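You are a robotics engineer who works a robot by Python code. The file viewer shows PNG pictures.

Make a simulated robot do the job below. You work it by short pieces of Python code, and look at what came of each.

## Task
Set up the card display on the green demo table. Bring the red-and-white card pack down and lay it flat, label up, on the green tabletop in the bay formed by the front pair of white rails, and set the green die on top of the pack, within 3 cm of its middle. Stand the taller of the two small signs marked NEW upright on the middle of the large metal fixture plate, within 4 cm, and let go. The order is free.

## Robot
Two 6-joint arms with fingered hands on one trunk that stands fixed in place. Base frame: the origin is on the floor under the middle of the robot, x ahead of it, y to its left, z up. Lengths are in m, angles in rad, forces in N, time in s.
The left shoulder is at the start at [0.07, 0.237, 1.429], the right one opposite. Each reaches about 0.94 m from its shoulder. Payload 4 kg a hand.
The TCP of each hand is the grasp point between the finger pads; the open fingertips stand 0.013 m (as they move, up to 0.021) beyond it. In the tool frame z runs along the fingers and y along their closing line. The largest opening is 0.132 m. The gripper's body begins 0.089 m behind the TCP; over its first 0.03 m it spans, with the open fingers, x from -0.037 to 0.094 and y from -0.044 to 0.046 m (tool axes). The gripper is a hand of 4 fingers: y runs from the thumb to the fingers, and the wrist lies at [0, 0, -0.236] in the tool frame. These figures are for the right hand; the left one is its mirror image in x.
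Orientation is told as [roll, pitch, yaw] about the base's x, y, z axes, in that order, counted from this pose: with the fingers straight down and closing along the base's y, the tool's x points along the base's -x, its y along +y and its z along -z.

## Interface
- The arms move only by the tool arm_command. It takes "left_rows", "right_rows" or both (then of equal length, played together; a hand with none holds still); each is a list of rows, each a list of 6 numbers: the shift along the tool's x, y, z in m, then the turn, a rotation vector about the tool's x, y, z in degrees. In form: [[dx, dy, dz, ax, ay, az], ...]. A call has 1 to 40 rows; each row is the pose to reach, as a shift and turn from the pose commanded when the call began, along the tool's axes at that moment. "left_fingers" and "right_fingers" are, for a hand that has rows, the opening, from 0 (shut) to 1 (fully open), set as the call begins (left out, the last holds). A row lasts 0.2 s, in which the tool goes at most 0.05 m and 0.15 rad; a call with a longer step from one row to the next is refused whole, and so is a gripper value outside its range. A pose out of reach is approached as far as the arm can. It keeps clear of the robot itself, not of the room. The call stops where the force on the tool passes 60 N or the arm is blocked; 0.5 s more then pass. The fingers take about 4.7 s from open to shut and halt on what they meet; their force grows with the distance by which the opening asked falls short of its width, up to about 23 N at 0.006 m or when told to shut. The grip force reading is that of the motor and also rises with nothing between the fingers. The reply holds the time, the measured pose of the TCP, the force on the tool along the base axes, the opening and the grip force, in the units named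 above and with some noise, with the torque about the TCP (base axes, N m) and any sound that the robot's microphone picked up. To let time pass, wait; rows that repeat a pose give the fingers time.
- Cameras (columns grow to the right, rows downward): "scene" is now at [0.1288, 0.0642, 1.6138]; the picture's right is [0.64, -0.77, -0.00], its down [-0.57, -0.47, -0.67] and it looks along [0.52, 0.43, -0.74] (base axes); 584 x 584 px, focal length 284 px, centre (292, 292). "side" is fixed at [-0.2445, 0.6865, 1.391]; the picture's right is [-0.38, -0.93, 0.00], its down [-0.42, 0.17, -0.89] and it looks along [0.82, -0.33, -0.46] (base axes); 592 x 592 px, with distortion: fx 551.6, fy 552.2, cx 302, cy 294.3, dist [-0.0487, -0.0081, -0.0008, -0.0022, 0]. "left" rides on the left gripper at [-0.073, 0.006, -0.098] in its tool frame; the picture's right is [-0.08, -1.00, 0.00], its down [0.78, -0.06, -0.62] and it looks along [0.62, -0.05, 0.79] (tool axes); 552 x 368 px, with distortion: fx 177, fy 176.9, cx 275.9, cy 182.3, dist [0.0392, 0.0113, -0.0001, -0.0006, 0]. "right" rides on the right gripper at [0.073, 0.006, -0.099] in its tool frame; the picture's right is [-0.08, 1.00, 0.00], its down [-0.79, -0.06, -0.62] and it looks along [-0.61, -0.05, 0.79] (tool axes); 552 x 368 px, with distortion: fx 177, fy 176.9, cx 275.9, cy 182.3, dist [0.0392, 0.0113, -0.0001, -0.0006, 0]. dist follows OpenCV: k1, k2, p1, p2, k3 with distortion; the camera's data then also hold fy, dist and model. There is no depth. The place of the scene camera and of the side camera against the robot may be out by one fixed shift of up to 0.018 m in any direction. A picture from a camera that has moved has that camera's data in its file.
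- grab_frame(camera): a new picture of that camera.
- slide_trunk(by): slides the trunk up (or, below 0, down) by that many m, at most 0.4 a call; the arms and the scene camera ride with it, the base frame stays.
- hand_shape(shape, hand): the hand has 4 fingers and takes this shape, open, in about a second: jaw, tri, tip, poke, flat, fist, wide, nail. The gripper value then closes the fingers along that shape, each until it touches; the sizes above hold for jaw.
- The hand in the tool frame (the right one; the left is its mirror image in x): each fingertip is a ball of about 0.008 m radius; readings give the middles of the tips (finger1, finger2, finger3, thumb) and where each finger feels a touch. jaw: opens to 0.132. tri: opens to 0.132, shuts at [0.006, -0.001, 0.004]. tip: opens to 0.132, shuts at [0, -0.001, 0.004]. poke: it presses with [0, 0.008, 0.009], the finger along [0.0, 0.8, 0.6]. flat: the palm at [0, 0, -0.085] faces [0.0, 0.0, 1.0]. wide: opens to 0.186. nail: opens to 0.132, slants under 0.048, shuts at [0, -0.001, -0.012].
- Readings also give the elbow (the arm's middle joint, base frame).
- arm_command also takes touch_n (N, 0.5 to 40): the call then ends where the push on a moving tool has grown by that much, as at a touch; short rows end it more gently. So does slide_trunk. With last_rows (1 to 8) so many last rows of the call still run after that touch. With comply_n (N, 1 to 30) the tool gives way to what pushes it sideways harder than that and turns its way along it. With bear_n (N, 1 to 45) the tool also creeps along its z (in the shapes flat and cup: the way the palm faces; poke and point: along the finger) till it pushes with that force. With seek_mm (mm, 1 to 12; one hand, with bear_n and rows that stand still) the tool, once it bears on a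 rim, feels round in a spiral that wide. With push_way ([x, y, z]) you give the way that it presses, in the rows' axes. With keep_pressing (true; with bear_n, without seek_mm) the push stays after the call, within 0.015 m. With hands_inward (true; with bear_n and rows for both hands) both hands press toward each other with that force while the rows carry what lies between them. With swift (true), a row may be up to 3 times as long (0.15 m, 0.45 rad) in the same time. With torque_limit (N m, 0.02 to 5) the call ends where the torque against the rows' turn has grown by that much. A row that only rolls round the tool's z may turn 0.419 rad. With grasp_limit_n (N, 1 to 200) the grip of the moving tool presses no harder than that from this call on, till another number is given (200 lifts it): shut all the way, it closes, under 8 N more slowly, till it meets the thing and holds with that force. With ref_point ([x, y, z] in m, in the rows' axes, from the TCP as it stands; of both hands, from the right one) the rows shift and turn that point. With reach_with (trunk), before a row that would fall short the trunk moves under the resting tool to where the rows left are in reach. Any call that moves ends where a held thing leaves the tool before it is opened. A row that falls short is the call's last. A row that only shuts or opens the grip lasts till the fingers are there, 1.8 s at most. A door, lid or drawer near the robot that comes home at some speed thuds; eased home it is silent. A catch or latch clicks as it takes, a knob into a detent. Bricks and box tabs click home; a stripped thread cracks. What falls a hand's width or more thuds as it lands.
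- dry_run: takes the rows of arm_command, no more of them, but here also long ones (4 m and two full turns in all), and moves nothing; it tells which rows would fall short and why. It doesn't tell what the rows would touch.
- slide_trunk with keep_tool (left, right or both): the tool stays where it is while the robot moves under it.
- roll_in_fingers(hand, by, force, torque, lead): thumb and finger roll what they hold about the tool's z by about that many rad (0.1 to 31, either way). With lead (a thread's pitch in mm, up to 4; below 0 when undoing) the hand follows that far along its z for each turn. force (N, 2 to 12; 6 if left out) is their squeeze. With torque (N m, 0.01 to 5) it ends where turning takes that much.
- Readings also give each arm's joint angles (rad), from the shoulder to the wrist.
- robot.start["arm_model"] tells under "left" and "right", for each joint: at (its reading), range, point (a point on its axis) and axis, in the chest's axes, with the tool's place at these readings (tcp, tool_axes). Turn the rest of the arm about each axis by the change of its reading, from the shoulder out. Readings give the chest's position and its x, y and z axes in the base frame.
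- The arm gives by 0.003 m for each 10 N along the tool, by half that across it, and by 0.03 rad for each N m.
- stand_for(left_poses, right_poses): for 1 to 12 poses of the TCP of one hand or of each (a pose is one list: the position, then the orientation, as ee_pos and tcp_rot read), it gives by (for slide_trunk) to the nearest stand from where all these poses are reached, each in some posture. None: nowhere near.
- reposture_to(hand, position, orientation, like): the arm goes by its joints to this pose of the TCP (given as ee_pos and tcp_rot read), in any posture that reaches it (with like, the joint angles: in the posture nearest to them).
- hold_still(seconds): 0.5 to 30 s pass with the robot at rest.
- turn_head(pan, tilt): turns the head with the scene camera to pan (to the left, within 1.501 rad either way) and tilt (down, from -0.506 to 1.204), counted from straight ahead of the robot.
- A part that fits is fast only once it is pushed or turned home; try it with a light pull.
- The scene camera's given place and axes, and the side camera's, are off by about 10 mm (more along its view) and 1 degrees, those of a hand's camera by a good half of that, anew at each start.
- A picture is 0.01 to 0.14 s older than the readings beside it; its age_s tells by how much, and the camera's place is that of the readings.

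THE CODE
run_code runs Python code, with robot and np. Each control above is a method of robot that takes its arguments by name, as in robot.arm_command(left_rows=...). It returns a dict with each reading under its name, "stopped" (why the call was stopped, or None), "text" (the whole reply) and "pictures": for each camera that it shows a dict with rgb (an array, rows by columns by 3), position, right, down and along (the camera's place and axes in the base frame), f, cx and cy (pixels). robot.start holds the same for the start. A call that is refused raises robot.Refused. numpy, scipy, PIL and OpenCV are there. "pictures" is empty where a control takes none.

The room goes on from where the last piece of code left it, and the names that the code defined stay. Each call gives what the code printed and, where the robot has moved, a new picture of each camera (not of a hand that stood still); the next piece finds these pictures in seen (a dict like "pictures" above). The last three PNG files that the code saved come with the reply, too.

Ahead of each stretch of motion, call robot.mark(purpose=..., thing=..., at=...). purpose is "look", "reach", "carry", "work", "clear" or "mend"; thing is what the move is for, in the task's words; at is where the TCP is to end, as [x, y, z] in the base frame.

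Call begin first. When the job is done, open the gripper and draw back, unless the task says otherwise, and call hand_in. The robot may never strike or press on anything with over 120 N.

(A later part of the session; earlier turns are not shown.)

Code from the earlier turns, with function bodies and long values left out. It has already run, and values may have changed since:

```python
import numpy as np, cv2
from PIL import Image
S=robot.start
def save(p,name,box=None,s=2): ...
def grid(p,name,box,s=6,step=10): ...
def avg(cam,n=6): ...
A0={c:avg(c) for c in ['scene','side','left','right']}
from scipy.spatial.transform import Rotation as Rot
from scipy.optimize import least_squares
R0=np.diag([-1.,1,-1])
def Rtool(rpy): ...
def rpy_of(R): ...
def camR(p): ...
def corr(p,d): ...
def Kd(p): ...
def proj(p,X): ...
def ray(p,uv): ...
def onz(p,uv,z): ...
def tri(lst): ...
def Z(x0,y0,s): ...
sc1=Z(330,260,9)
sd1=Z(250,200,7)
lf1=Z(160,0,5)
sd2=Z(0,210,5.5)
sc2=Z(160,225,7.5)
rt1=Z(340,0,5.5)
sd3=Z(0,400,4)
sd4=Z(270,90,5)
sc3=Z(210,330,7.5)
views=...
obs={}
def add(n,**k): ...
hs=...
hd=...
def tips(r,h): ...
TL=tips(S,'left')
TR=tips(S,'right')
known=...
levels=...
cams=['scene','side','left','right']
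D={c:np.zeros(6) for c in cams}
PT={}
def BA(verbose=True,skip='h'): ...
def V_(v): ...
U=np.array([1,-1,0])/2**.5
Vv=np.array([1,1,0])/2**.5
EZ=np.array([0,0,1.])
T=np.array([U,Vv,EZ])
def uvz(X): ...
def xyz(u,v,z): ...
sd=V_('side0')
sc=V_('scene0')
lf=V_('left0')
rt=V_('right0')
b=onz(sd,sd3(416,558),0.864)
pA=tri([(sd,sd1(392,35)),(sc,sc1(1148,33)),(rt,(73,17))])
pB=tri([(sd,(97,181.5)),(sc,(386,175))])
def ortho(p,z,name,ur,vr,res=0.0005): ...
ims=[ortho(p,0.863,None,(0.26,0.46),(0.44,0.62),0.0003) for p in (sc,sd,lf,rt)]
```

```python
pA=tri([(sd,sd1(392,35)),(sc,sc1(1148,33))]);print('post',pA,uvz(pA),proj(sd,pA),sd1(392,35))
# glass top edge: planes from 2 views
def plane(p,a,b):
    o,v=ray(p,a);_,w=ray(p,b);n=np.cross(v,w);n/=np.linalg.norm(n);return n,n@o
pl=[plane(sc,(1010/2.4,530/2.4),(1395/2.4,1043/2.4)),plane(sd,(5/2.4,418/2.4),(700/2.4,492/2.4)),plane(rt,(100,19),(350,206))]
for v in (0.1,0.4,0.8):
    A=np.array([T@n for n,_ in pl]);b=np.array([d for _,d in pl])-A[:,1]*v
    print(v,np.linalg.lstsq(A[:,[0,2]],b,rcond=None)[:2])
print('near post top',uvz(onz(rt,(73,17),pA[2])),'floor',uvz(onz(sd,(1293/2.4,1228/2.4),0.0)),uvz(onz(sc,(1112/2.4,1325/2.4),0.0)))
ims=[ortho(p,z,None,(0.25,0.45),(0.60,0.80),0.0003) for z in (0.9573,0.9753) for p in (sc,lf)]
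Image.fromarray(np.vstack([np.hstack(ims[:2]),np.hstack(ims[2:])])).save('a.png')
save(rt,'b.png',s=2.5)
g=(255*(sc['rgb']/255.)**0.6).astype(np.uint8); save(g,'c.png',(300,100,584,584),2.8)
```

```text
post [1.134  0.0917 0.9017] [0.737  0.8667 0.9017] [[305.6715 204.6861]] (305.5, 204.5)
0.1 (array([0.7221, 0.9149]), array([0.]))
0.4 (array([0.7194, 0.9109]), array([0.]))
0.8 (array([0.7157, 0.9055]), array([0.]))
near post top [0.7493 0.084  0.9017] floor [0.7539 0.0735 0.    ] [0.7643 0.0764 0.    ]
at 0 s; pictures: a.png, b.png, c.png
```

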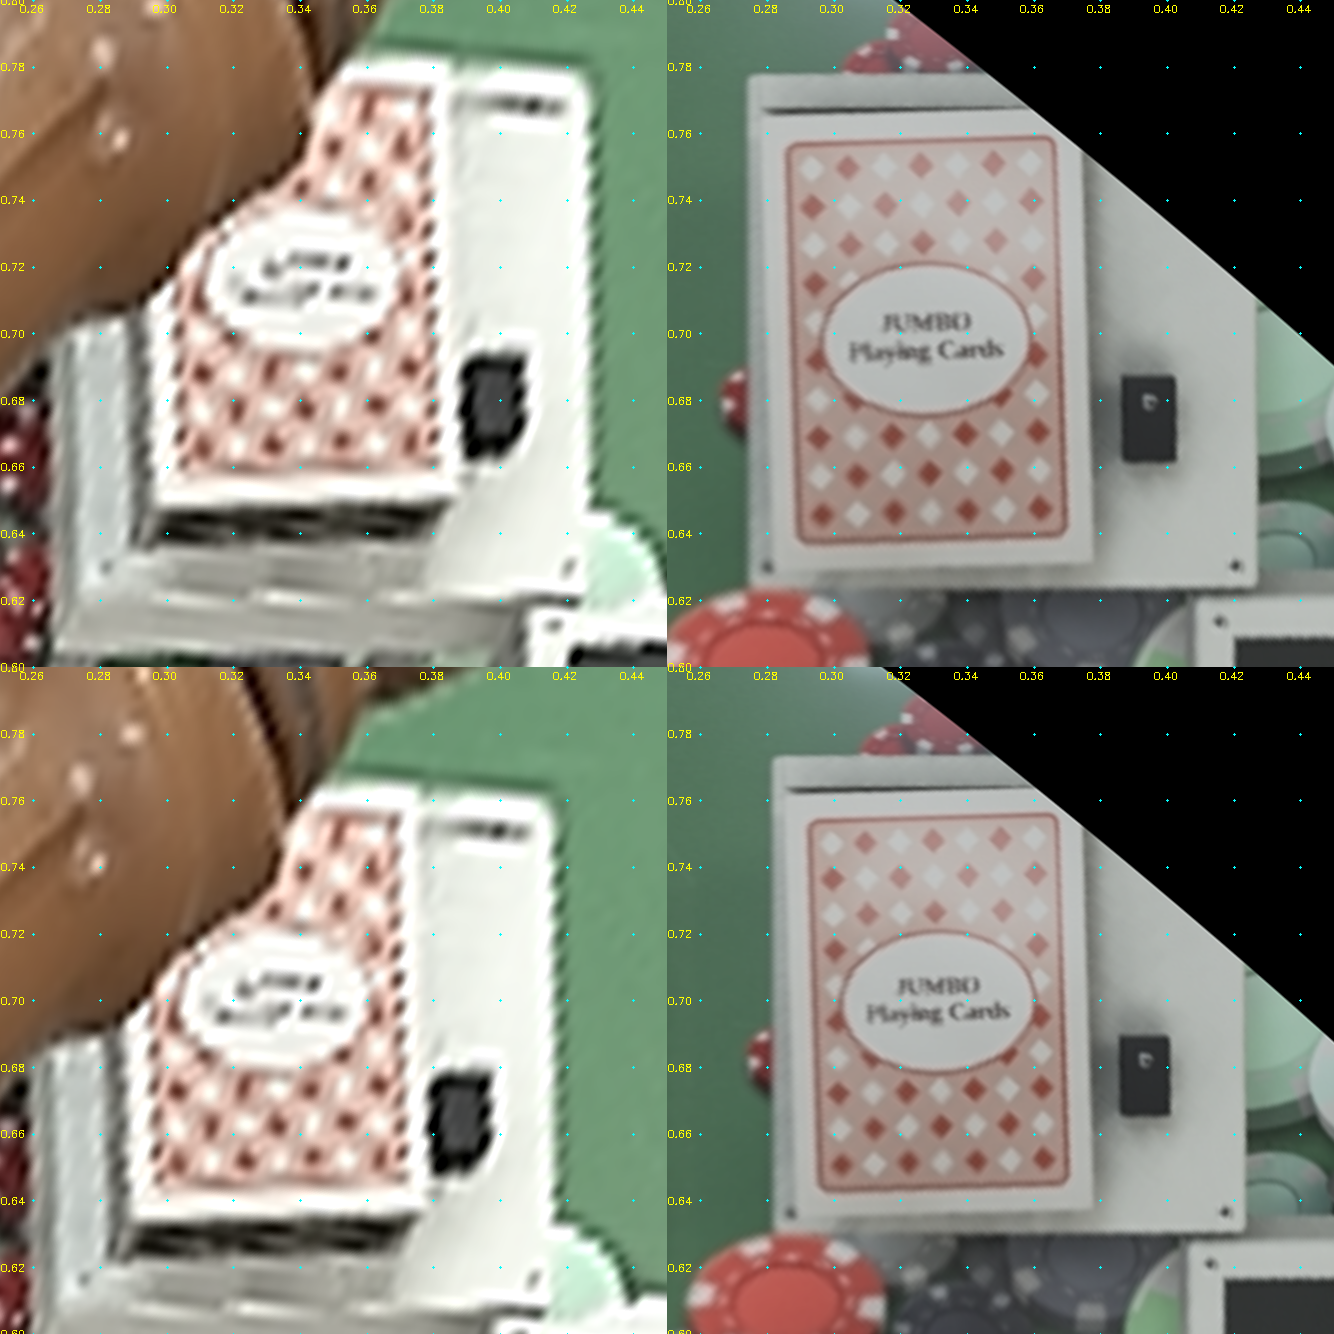

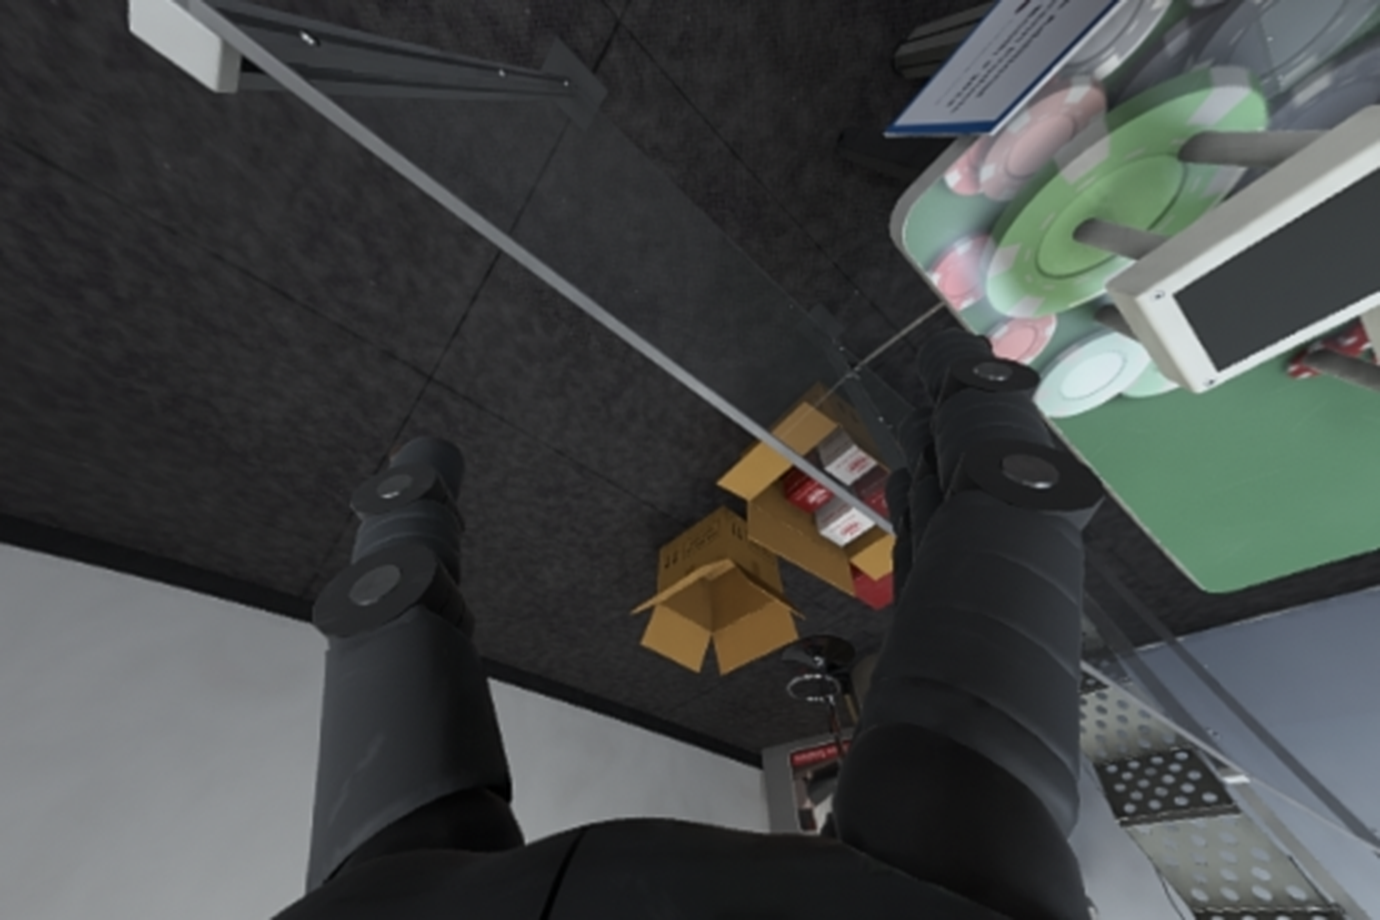

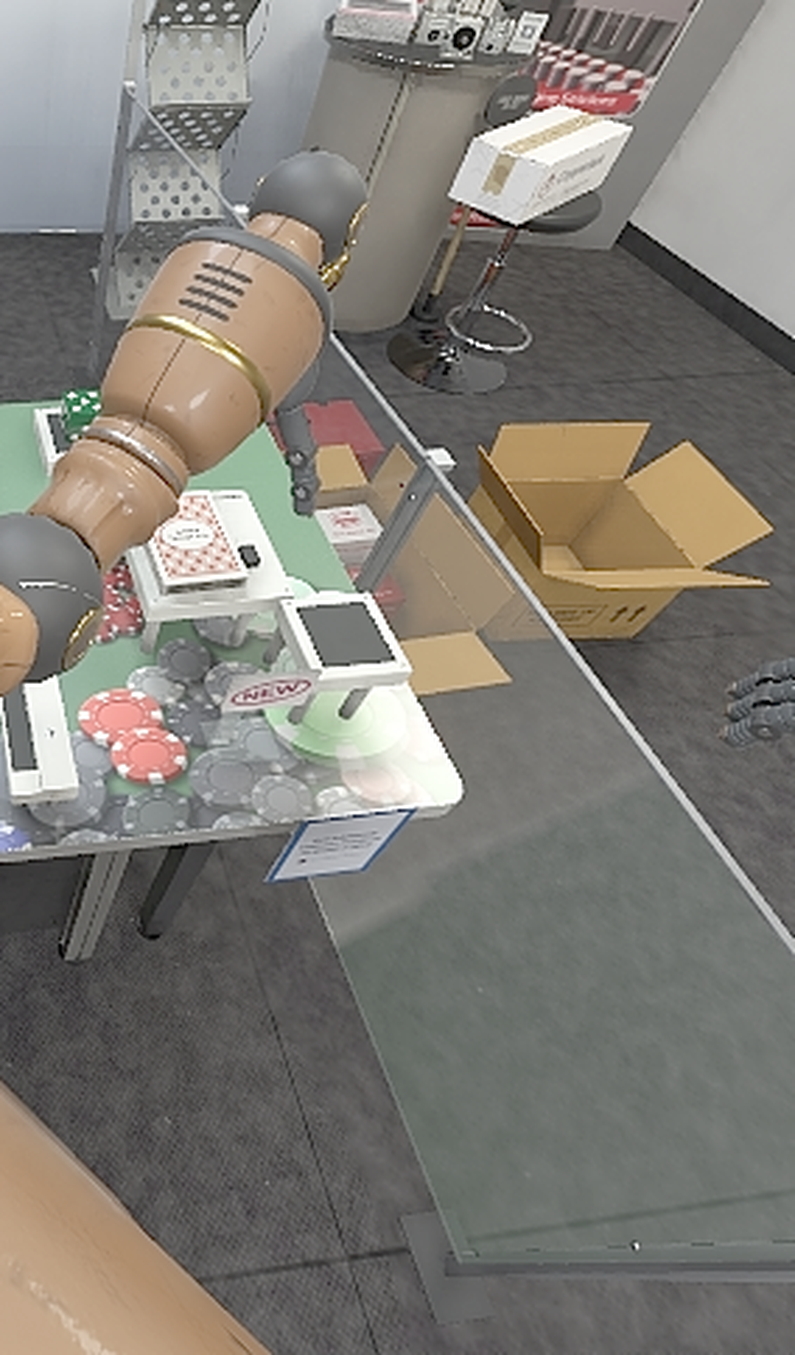

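```python
AM=S['arm_model']
def fk(h,q,cz):
    m=AM[h];R=np.eye(3);t=np.zeros(3);pts=[]
    for i in range(7):
        p=np.array(m['point'][i]);a=np.array(m['axis'][i]);pts.append(R@p+t)
        if np.linalg.norm(a)<.5: continue
        Ri=Rot.from_rotvec(a/np.linalg.norm(a)*(q[i]-m['at'][i])).as_matrix()
        t=t+R@(p-Ri@p);R=R@Ri
    c=np.array([0.001,0,cz])
    return R@np.array(m['tcp'])+t+c,R@np.array(m['tool_axes']).T,np.array(pts)+c
J=[0,1,3,4,5,6]
def ik(h,P,R,cz,q0):
    rg=np.array(AM[h]['range'])[J]
    def f(x):
        q=np.zeros(7);q[J]=x;p,r,_=fk(h,q,cz)
        return np.r_[p-P,0.2*Rot.from_matrix(r@R.T).as_rotvec()]
    o=least_squares(f,np.clip(np.array(q0)[J],rg[:,0]+1e-4,rg[:,1]-1e-4),bounds=(rg[:,0],rg[:,1]))
    q=np.zeros(7);q[J]=o.x;return q,np.linalg.norm(o.fun)
def RT(yaw,tilt=0,roll=0): return Rtool(np.radians([roll,-tilt,yaw]))
qL=np.array(S['left_joint angles']);qR=np.array(S['right_joint angles'])
def show(n,P,R,czs,h='left'):
    for cz in czs:
        q,e=ik(h,P,R,cz,qL if h=='left' else qR);pts=fk(h,q,cz)[2]
        print(n,cz,'err %.4f'%e,q[J].round(2),'elbow',uvz(pts[3]).round(3),'wrist',uvz(pts[5]).round(3))
show('packG',xyz(.332,.704,.979),RT(46.3),[1.428,1.40,1.38,1.33])
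show('packUp',xyz(.332,.704,1.03),RT(46.3),[1.428,1.38,1.33])
show('packMid',xyz(.1,.67,1.02),RT(46.3),[1.428,1.38,1.33])
show('packAb',xyz(-.05,.64,.97),RT(45),[1.428,1.38,1.33])
show('packP',xyz(-.05,.64,.883),RT(45),[1.428,1.38,1.33])
for t in (0,15):
    show('signG%d'%t,xyz(.36,.514,.975),RT(-45,t),[1.428,1.38,1.33])
    show('signUp%d'%t,xyz(.34,.514,1.12),RT(-45,t),[1.428,1.38,1.33])
    show('signP%d'%t,xyz(-.066,.90,1.016),RT(-45,t),[1.38,1.33,1.28,1.2])
for t in (50,55,60):
  for y in (46.7,40):
    show('dieG%d_%d'%(t,y),xyz(.279,.979,.92)-0.011*RT(y,t)[:,2],RT(y,t),[1.25,1.2,1.15])
show('dieP',xyz(-.05,.63,.915),RT(45,50),[1.428,1.35,1.3,1.2])
show('right',np.array([.58,-.236,1.03]),RT(0),[1.428],'right')
```

```text
packG 1.428 err 0.0000 [ 1.04  0.04  0.45  0.02 -1.49  2.34] elbow [0.102 0.456 1.273] wrist [0.332 0.704 1.215]
packG 1.4 err 0.0000 [ 1.01  0.04  0.59  0.02 -1.6   2.35] elbow [0.099 0.454 1.237] wrist [0.332 0.704 1.215]
packG 1.38 err 0.0000 [ 1.01  0.04  0.65  0.02 -1.66  2.35] elbow [0.098 0.453 1.215] wrist [0.332 0.704 1.215]
packG 1.33 err 0.0000 [ 1.02  0.04  0.77  0.02 -1.79  2.35] elbow [0.1   0.456 1.171] wrist [0.332 0.704 1.215]
packUp 1.428 err 0.0000 [ 1.01  0.04  0.66  0.02 -1.67  2.35] elbow [0.098 0.453 1.263] wrist [0.332 0.704 1.266]
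packUp 1.38 err 0.0000 [ 1.02  0.04  0.77  0.02 -1.79  2.35] elbow [0.1   0.456 1.221] wrist [0.332 0.704 1.266]
packUp 1.33 err 0.0000 [ 1.07  0.04  0.83  0.02 -1.9   2.35] elbow [0.104 0.461 1.186] wrist [0.332 0.704 1.266]
packMid 1.428 err 0.0000 [ 0.39  0.46  1.61  0.46 -1.99  2.4 ] elbow [-0.123  0.435  1.142] wrist [0.1   0.67  1.256]
packMid 1.38 err 0.0159 [ 0.39  0.54  1.7   0.6  -2.01  2.47] elbow [-0.144  0.451  1.108] wrist [0.082 0.666 1.25 ]
packMid 1.33 err 0.0313 [ 0.4   0.65  1.79  0.77 -2.01  2.56] elbow [-0.17   0.469  1.079] wrist [0.06  0.662 1.245]
packAb 1.428 err 0.0000 [-0.12  0.95  1.81  0.94 -1.59  2.55] elbow [-0.319  0.428  1.218] wrist [-0.05   0.64   1.206]
packAb 1.38 err 0.0000 [-0.13  1.1   1.89  1.08 -1.59  2.63] elbow [-0.335  0.45   1.214] wrist [-0.05   0.64   1.206]
packAb 1.33 err 0.0000 [-0.14  1.28  1.95  1.25 -1.55  2.72] elbow [-0.348  0.472  1.224] wrist [-0.05   0.64   1.206]
packP 1.428 err 0.0000 [-0.09  0.74  1.62  0.74 -1.51  2.39] elbow [-0.284  0.393  1.162] wrist [-0.05   0.64   1.119]
packP 1.38 err 0.0000 [-0.11  0.85  1.73  0.84 -1.57  2.48] elbow [-0.304  0.411  1.142] wrist [-0.05   0.64   1.119]
packP 1.33 err 0.0000 [-0.12  0.98  1.83  0.97 -1.59  2.57] elbow [-0.323  0.433  1.129] wrist [-0.05   0.64   1.119]
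signG0 1.428 err 0.0000 [ 0.56 -0.26  1.26 -0.23 -1.83  0.87] elbow [0.098 0.301 1.153] wrist [0.36  0.514 1.211]
signG0 1.38 err 0.0000 [ 0.6  -0.28  1.34 -0.25 -1.95  0.85] elbow [0.108 0.303 1.113] wrist [0.36  0.514 1.211]
signG0 1.33 err 0.0132 [ 0.63 -0.31  1.42 -0.29 -2.01  0.83] elbow [0.118 0.3   1.072] wrist [0.359 0.506 1.204]
signUp0 1.428 err 0.0420 [ 0.57 -0.38  1.62 -0.46 -2.01  0.73] elbow [0.12  0.269 1.164] wrist [0.335 0.475 1.335]
signUp0 1.38 err 0.0620 [ 0.59 -0.4   1.68 -0.5  -2.01  0.69] elbow [0.13  0.267 1.124] wrist [0.327 0.467 1.321]
signUp0 1.33 err 0.0842 [ 0.64 -0.4   1.72 -0.5  -2.01  0.67] elbow [0.139 0.275 1.085] wrist [0.319 0.467 1.305]
signP0 1.38 err 0.0000 [ 1.05  0.72  0.44  0.33 -1.6   0.15] elbow [-0.107  0.56   1.272] wrist [-0.066  0.9    1.252]
signP0 1.33 err 0.0000 [ 1.05  0.74  0.57  0.35 -1.73  0.17] elbow [-0.115  0.561  1.226] wrist [-0.066  0.9    1.252]
signP0 1.28 err 0.0000 [ 1.11  0.75  0.62  0.32 -1.83  0.17] elbow [-0.115  0.566  1.192] wrist [-0.066  0.9    1.252]
signP0 1.2 err 0.0000 [ 1.28  0.75  0.61  0.21 -1.95  0.14] elbow [-0.105  0.574  1.154] wrist [-0.066  0.9    1.252]
signG15 1.428 err 0.0000 [ 0.42 -0.2   1.48 -0.01 -1.71  0.85] elbow [0.055 0.288 1.121] wrist [0.299 0.514 1.203]
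signG15 1.38 err 0.0000 [ 0.46 -0.22  1.56 -0.03 -1.83  0.85] elbow [0.067 0.293 1.081] wrist [0.299 0.514 1.203]
signG15 1.33 err 0.0000 [ 0.52 -0.23  1.63 -0.04 -1.95  0.86] elbow [0.082 0.302 1.043] wrist [0.299 0.514 1.203]
signUp15 1.428 err 0.0186 [ 0.51 -0.23  1.76 -0.04 -2.01  0.86] elbow [0.079 0.3   1.139] wrist [0.273 0.504 1.335]
signUp15 1.38 err 0.0409 [ 0.53 -0.28  1.84 -0.12 -2.01  0.83] elbow [0.095 0.29  1.099] wrist [0.268 0.487 1.32 ]
signUp15 1.33 err 0.0616 [ 0.56 -0.4   1.9  -0.34 -2.01  0.74] elbow [0.125 0.261 1.068] wrist [0.273 0.455 1.31 ]
signP15 1.38 err 0.0000 [ 0.98  0.8   0.45  0.67 -1.56  0.08] elbow [-0.142  0.558  1.268] wrist [-0.127  0.9    1.244]
signP15 1.33 err 0.0000 [ 0.98  0.83  0.58  0.69 -1.68  0.14] elbow [-0.152  0.559  1.222] wrist [-0.127  0.9    1.244]
signP15 1.28 err 0.0000 [ 1.04  0.85  0.64  0.67 -1.78  0.18] elbow [-0.153  0.563  1.187] wrist [-0.127  0.9    1.244]
signP15 1.2 err 0.0000 [ 1.21  0.85  0.64  0.57 -1.92  0.18] elbow [-0.144  0.572  1.146] wrist [-0.127  0.9    1.244]
dieG50_46 1.25 err 0.0140 [ 1.23  0.18  0.18 -0.64 -0.74  2.55] elbow [0.081 0.504 1.162] wrist [0.27  0.778 1.078]
dieG50_46 1.2 err 0.0057 [ 1.3   0.17  0.18 -0.61 -0.83  2.5 ] elbow [0.085 0.508 1.138] wrist [0.279 0.785 1.078]
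dieG50_46 1.15 err 0.0004 [ 1.38  0.17  0.18 -0.59 -0.9   2.44] elbow [0.088 0.51  1.114] wrist [0.284 0.789 1.079]
dieG50_40 1.25 err 0.0049 [ 1.23  0.2   0.18 -0.54 -0.69  2.4 ] elbow [0.074 0.508 1.162] wrist [0.258 0.786 1.078]
dieG50_40 1.2 err 0.0000 [ 1.19  0.2   0.4  -0.44 -0.87  2.27] elbow [0.071 0.507 1.1  ] wrist [0.263 0.79  1.079]
dieG50_40 1.15 err 0.0000 [ 1.2   0.21  0.54 -0.39 -0.99  2.19] elbow [0.07  0.508 1.051] wrist [0.263 0.79  1.079]
dieG55_46 1.25 err 0.0095 [ 1.21  0.16  0.18 -0.78 -0.71  2.67] elbow [0.083 0.5   1.154] wrist [0.275 0.769 1.062]
dieG55_46 1.2 err 0.0002 [ 1.28  0.16  0.18 -0.74 -0.79  2.6 ] elbow [0.088 0.503 1.129] wrist [0.285 0.776 1.062]
dieG55_46 1.15 err 0.0000 [ 1.2   0.16  0.48 -0.61 -0.96  2.42] elbow [0.082 0.5   1.053] wrist [0.285 0.777 1.062]
dieG55_40 1.25 err 0.0000 [ 1.16  0.19  0.27 -0.63 -0.67  2.48] elbow [0.073 0.501 1.138] wrist [0.261 0.777 1.062]
dieG55_40 1.2 err 0.0000 [ 1.09  0.19  0.56 -0.49 -0.86  2.31] elbow [0.064 0.497 1.065] wrist [0.261 0.777 1.062]
dieG55_40 1.15 err 0.0000 [ 1.11  0.2   0.67 -0.44 -0.97  2.23] elbow [0.064 0.499 1.021] wrist [0.261 0.777 1.062]
dieG60_46 1.25 err 0.0065 [ 1.18  0.15  0.18 -0.93 -0.67  2.81] elbow [0.085 0.495 1.145] wrist [0.278 0.76  1.044]
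dieG60_46 1.2 err 0.0000 [ 1.14  0.15  0.42 -0.77 -0.82  2.6 ] elbow [0.081 0.492 1.08 ] wrist [0.285 0.765 1.044]
dieG60_46 1.15 err 0.0000 [ 1.12  0.16  0.58 -0.68 -0.94  2.46] elbow [0.079 0.492 1.026] wrist [0.285 0.765 1.044]
dieG60_40 1.25 err 0.0000 [ 1.05  0.18  0.43 -0.71 -0.67  2.53] elbow [0.065 0.49  1.103] wrist [0.26  0.766 1.044]
dieG60_40 1.2 err 0.0000 [ 1.02  0.19  0.64 -0.57 -0.81  2.37] elbow [0.059 0.488 1.043] wrist [0.26  0.766 1.044]
dieG60_40 1.15 err 0.0000 [ 1.04  0.19  0.75 -0.51 -0.92  2.27] elbow [0.06  0.491 0.999] wrist [0.26  0.766 1.044]
dieP 1.428 err 0.0000 [-0.49  0.49  1.99 -0.39 -1.05  2.82] elbow [-0.321  0.25   1.134] wrist [-0.05   0.449  1.067]
dieP 1.35 err 0.0000 [-0.52  0.69  2.2  -0.25 -1.26  2.89] elbow [-0.358  0.301  1.096] wrist [-0.05   0.449  1.067]
dieP 1.3 err 0.0007 [-0.54  0.9   2.32 -0.13 -1.4   3.  ] elbow [-0.377  0.353  1.092] wrist [-0.049  0.449  1.067]
dieP 1.2 err 0.0196 [-0.36  1.06  2.49  0.07 -1.73  3.  ] elbow [-0.362  0.416  1.026] wrist [-0.021  0.444  1.059]
right 1.428 err 0.0168 [ 0.45 -0.    1.62 -0.   -2.01 -1.57] elbow [0.348 0.014 1.12 ] wrist [0.57  0.237 1.256]
at 0 s; pictures: none, as the robot has not moved
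```

```python
from scipy.spatial.transform import Slerp
from scipy.ndimage import gaussian_filter1d
last=S
def pose(h='left',r=None):
    r=r or last; return np.array(r[h+'_ee_pos']),Rtool(r[h+'_tcp_rot'])
def path(P,R,wps,step=0.04,ang=0.13,blend=0.02,n=None):
    Ps=np.array([P]+[w[0] for w in wps]);Rs=Rot.from_matrix([R]+[w[1] for w in wps])
    seg=np.maximum(np.maximum(np.linalg.norm(np.diff(Ps,axis=0),axis=1)/step,(Rs[1:]*Rs[:-1].inv()).magnitude()/ang),1e-4)
    s=np.r_[0,np.cumsum(seg)];N=600;ss=np.linspace(0,s[-1],N)
    PP=np.array([np.interp(ss,s,Ps[:,i]) for i in range(3)]).T
    if len(wps)>1 and blend>0:
        sg=blend/step/(s[-1]/N);ext=np.vstack([2*PP[0]-PP[:0:-1],PP,2*PP[-1]-PP[-2::-1]])
        PP=gaussian_filter1d(ext,sg,axis=0)[N-1:2*N-1]
    n=n or int(np.ceil(s[-1]))+2
    w=np.ones(n)
    if n>=4: w[0]=w[-1]=.33;w[1]=w[-2]=.67
    t=np.clip(np.cumsum(w)/w.sum()*s[-1],0,s[-1]);sl=Slerp(s,Rs)
    return [(np.array([np.interp(a,ss,PP[:,i]) for i in range(3)]),sl(a).as_matrix()) for a in t]
def rows_of(P,R,pts): return [np.r_[R.T@(p-P),np.degrees(Rot.from_matrix(R.T@r).as_rotvec())].tolist() for p,r in pts]
def rep(r,h='left'):
    print('stopped',r['stopped'],'t',r['clock'],'uvz',uvz(r[h+'_ee_pos']),'rpy',np.degrees(r[h+'_tcp_rot']).round(1),'F',r[h+'_contact_force'],'w',r[h+'_gripper_width'],'g',r[h+'_grasp_force'],'chest',r['chest position'][2],'q',r[h+'_joint angles'])
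def go(wps,step=0.04,ang=0.13,blend=0.02,n=None,**kw):
    global last
    P,R=pose();rows=rows_of(P,R,path(P,R,wps,step,ang,blend,n))
    last=robot.arm_command(left_rows=rows,**kw);rep(last);return last
def dry(wps,**k):
    P,R=pose();print(robot.dry_run(left_rows=rows_of(P,R,wps))['text'])
def chk(P,R,wps,cz,q=None,**k):
    q=np.array(last['left_joint angles']) if q is None else q
    for p,r in path(P,R,wps,**k):
        q,e=ik('left',p,r,cz,q);pts=fk('left',q,cz)[2]
        print(uvz(p).round(3),'err %.4f'%e,q[J].round(2),'elbow',uvz(pts[3]).round(3))
Rp=RT(46.3)
dry([(xyz(.332,.705,1.025),Rp),(xyz(.332,.705,.979),Rp),(xyz(.332,.705,1.02),Rp),(xyz(.1,.70,1.0),Rp),(xyz(-.05,.64,.97),RT(45)),(xyz(-.05,.64,.883),RT(45))])
Rs=RT(-45,30)
for cz in (1.428,1.38):
    print(cz);chk(xyz(.36,.514,.97),Rs,[(xyz(.345,.514,1.03),Rs),(xyz(.21,.56,1.065),Rs),(xyz(-.066,.90,1.06),Rs),(xyz(-.066,.90,1.01),Rs)],cz)
```

```text
every row is in reach
left fingertips at the last pose, as now bent (base frame): [[0.381, 0.558, 0.878], [0.364, 0.542, 0.878], [0.348, 0.526, 0.878], [0.471, 0.436, 0.879]]
1.428
[0.357 0.514 0.982] err 0.0000 [ 0.29 -0.12  1.64  0.25 -1.55  0.84] elbow [0.004 0.281 1.096]
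[0.35  0.514 1.007] err 0.0000 [ 0.3  -0.11  1.71  0.25 -1.62  0.86] elbow [0.004 0.285 1.097]
[0.329 0.52  1.032] err 0.0000 [ 0.29 -0.06  1.79  0.31 -1.7   0.89] elbow [-0.008  0.297  1.095]
[0.295 0.531 1.043] err 0.0000 [ 0.27  0.05  1.87  0.41 -1.73  0.93] elbow [-0.041  0.317  1.091]
[0.26  0.543 1.052] err 0.0000 [ 0.24  0.18  1.93  0.55 -1.74  0.99] elbow [-0.083  0.342  1.093]
[0.225 0.556 1.061] err 0.0000 [ 0.2   0.33  1.97  0.69 -1.71  1.05] elbow [-0.129  0.369  1.102]
[0.196 0.579 1.064] err 0.0000 [ 0.18  0.48  1.97  0.83 -1.64  1.08] elbow [-0.172  0.396  1.121]
[0.171 0.608 1.064] err 0.0000 [ 0.17  0.61  1.91  0.95 -1.57  1.06] elbow [-0.205  0.419  1.144]
[0.146 0.638 1.064] err 0.0000 [ 0.17  0.72  1.84  1.05 -1.5   1.02] elbow [-0.23   0.437  1.167]
[0.122 0.668 1.063] err 0.0000 [ 0.17  0.8   1.76  1.14 -1.44  0.96] elbow [-0.249  0.451  1.188]
[0.098 0.698 1.063] err 0.0000 [ 0.18  0.87  1.67  1.22 -1.41  0.88] elbow [-0.26   0.461  1.206]
[0.073 0.728 1.063] err 0.0000 [ 0.2   0.91  1.56  1.28 -1.39  0.78] elbow [-0.265  0.47   1.22 ]
[0.049 0.759 1.062] err 0.0000 [ 0.24  0.94  1.44  1.32 -1.4   0.68] elbow [-0.264  0.479  1.23 ]
[0.024 0.789 1.062] err 0.0000 [ 0.31  0.94  1.3   1.33 -1.43  0.57] elbow [-0.257  0.488  1.237]
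[0.    0.819 1.061] err 0.0000 [ 0.4   0.93  1.14  1.32 -1.47  0.45] elbow [-0.243  0.5    1.244]
[-0.024  0.849  1.061] err 0.0000 [ 0.53  0.92  0.94  1.26 -1.51  0.3 ] elbow [-0.221  0.515  1.255]
[-0.048  0.878  1.06 ] err 0.0000 [ 0.73  0.89  0.66  1.14 -1.53  0.12] elbow [-0.191  0.536  1.279]
[-0.064  0.897  1.045] err 0.0022 [ 1.05  0.85  0.18  0.91 -1.44 -0.14] elbow [-0.15   0.564  1.337]
[-0.066  0.9    1.023] err 0.0079 [ 1.01  0.84  0.18  0.94 -1.39 -0.15] elbow [-0.151  0.561  1.326]
[-0.066  0.9    1.01 ] err 0.0104 [ 0.98  0.83  0.18  0.96 -1.37 -0.16] elbow [-0.15   0.559  1.32 ]
1.38
[0.357 0.514 0.982] err 0.0000 [ 0.33 -0.13  1.73  0.24 -1.67  0.87] elbow [0.017 0.288 1.054]
[0.35  0.514 1.007] err 0.0000 [ 0.35 -0.12  1.78  0.25 -1.74  0.9 ] elbow [0.019 0.295 1.056]
[0.329 0.52  1.032] err 0.0000 [ 0.36 -0.06  1.86  0.31 -1.82  0.93] elbow [0.008 0.31  1.056]
[0.295 0.531 1.043] err 0.0000 [ 0.34  0.05  1.93  0.43 -1.85  0.99] elbow [-0.026  0.335  1.053]
[0.26  0.543 1.052] err 0.0000 [ 0.31  0.19  1.99  0.58 -1.85  1.05] elbow [-0.069  0.362  1.055]
[0.225 0.556 1.061] err 0.0000 [ 0.28  0.35  2.03  0.74 -1.82  1.12] elbow [-0.119  0.392  1.066]
[0.196 0.579 1.064] err 0.0000 [ 0.26  0.52  2.02  0.89 -1.73  1.16] elbow [-0.166  0.42   1.087]
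[0.171 0.608 1.064] err 0.0000 [ 0.24  0.66  1.96  1.01 -1.64  1.14] elbow [-0.203  0.441  1.112]
[0.146 0.638 1.064] err 0.0000 [ 0.23  0.77  1.9   1.11 -1.56  1.09] elbow [-0.232  0.457  1.137]
[0.122 0.668 1.063] err 0.0000 [ 0.22  0.87  1.81  1.21 -1.5   1.03] elbow [-0.253  0.468  1.161]
[0.098 0.698 1.063] err 0.0000 [ 0.22  0.93  1.72  1.28 -1.46  0.95] elbow [-0.266  0.476  1.18 ]
[0.073 0.728 1.063] err 0.0000 [ 0.24  0.98  1.62  1.34 -1.44  0.85] elbow [-0.273  0.483  1.194]
[0.049 0.759 1.062] err 0.0000 [ 0.28  1.    1.5   1.37 -1.45  0.75] elbow [-0.272  0.489  1.203]
[0.024 0.789 1.062] err 0.0000 [ 0.34  1.    1.36  1.38 -1.48  0.64] elbow [-0.265  0.497  1.209]
[0.    0.819 1.061] err 0.0000 [ 0.43  0.99  1.2   1.35 -1.53  0.51] elbow [-0.251  0.507  1.214]
[-0.024  0.849  1.061] err 0.0000 [ 0.55  0.96  1.01  1.28 -1.58  0.38] elbow [-0.231  0.52   1.223]
[-0.048  0.878  1.06 ] err 0.0000 [ 0.73  0.93  0.76  1.16 -1.61  0.21] elbow [-0.203  0.538  1.241]
[-0.064  0.897  1.045] err 0.0000 [ 0.93  0.89  0.47  1.01 -1.58  0.03] elbow [-0.174  0.555  1.27 ]
[-0.066  0.9    1.023] err 0.0000 [ 1.1   0.86  0.18  0.88 -1.49 -0.12] elbow [-0.152  0.567  1.302]
[-0.066  0.9    1.01 ] err 0.0020 [ 1.07  0.85  0.18  0.9  -1.46 -0.13] elbow [-0.151  0.565  1.296]
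at 0 s; pictures: scene, side
```

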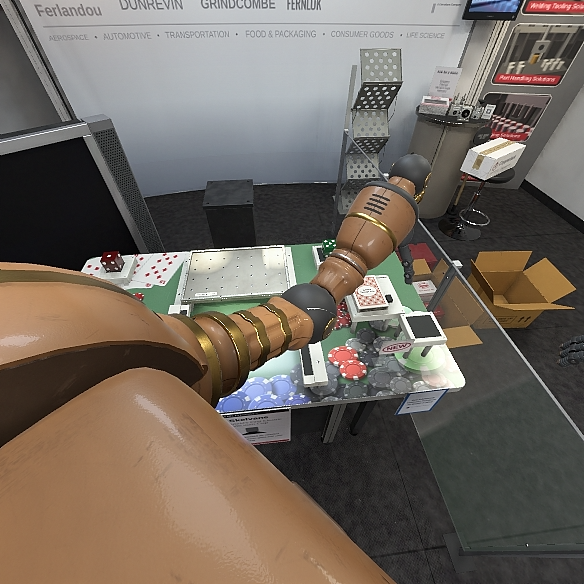

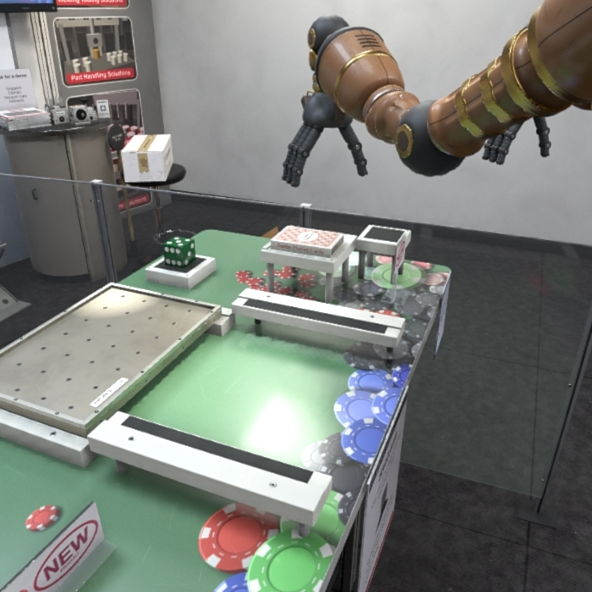

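```python
robot.mark(purpose='reach',thing='red-and-white card pack',at=xyz(.332,.705,.979).tolist())
r=go([(xyz(.332,.705,1.02),Rp)],left_fingers=0.85)
print(r['text']); print(uvz(tips(r,'left')))
A1={c:avg(c,4) for c in ['scene','side','left']}; r1=r
grid(A1['left'],'a.png',(120,0,440,290),s=4.5)
grid(A1['side'],'b.png',(250,170,420,300),s=8)
grid(A1['scene'],'c.png',(300,225,460,375),s=8)
```

```text
stopped None t 2.3 uvz [0.3316 0.7062 1.0194] rpy [ 0.1 -0.2 46.5] F [-1.5, 0.1, 0.2] w 0.1118 g 0.0 chest 1.4277 q [1.011, 0.042, 0.0, 0.625, 0.019, -1.634, 2.346]
clock: 2.3
left_ee_pos: [0.7338, 0.2649, 1.0194]
left_tcp_rot: [0.002, -0.004, 0.811]
left_contact_force: [-1.5, 0.1, 0.2]
left_wrist_torque: [0.0, 0.02, 0.02]
left_gripper_width: 0.1118
left_grasp_force: 0.0
left_shape: jaw
left_fingertips: [[-0.0236, 0.0638, 0.0057], [-0.0003, 0.0638, 0.0046], [0.0229, 0.0638, 0.006], [0.0003, -0.0653, 0.0038]]
left_joint angles: [1.011, 0.042, 0.0, 0.625, 0.019, -1.634, 2.346]
left_elbow: [0.3915, 0.2528, 1.2629]
right_ee_pos: [0.6991, -0.2364, 1.1112]
right_tcp_rot: [-0.001, 0.003, 0.0]
right_contact_force: [0.1, 0.5, 0.4]
right_wrist_torque: [-0.01, 0.03, -0.04]
right_gripper_width: 0.1322
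right_grasp_force: 0.1
right_shape: jaw
right_fingertips: [[0.0226, 0.0744, 0.0055], [-0.0005, 0.0737, 0.0044], [-0.0232, 0.0744, 0.0055], [0.0, -0.0749, 0.0044]]
right_joint angles: [0.922, 0.0, 0.0, 1.072, 0.0, -1.993, -1.571]
right_elbow: [0.3744, -0.2363, 1.2359]
left joints allow a turn about the tool's z of: [5.236, -0.524]
trunk travel left (down, up): [-0.911, 0.029]
chest position: [0.001, 0.0001, 1.4277]
chest axes: [[1.0, 0.0001, -0.0004], [-0.0001, 1.0, 0.0], [0.0004, 0.0, 1.0]]
head pan, tilt: [0.688, 0.836]
[[0.2672 0.7282 1.0139]
 [0.2678 0.7049 1.0149]
 [0.2684 0.6817 1.0134]
 [0.3968 0.7076 1.0155]]
at 2 s; pictures: scene, left, side, a.png, b.png, c.png
```

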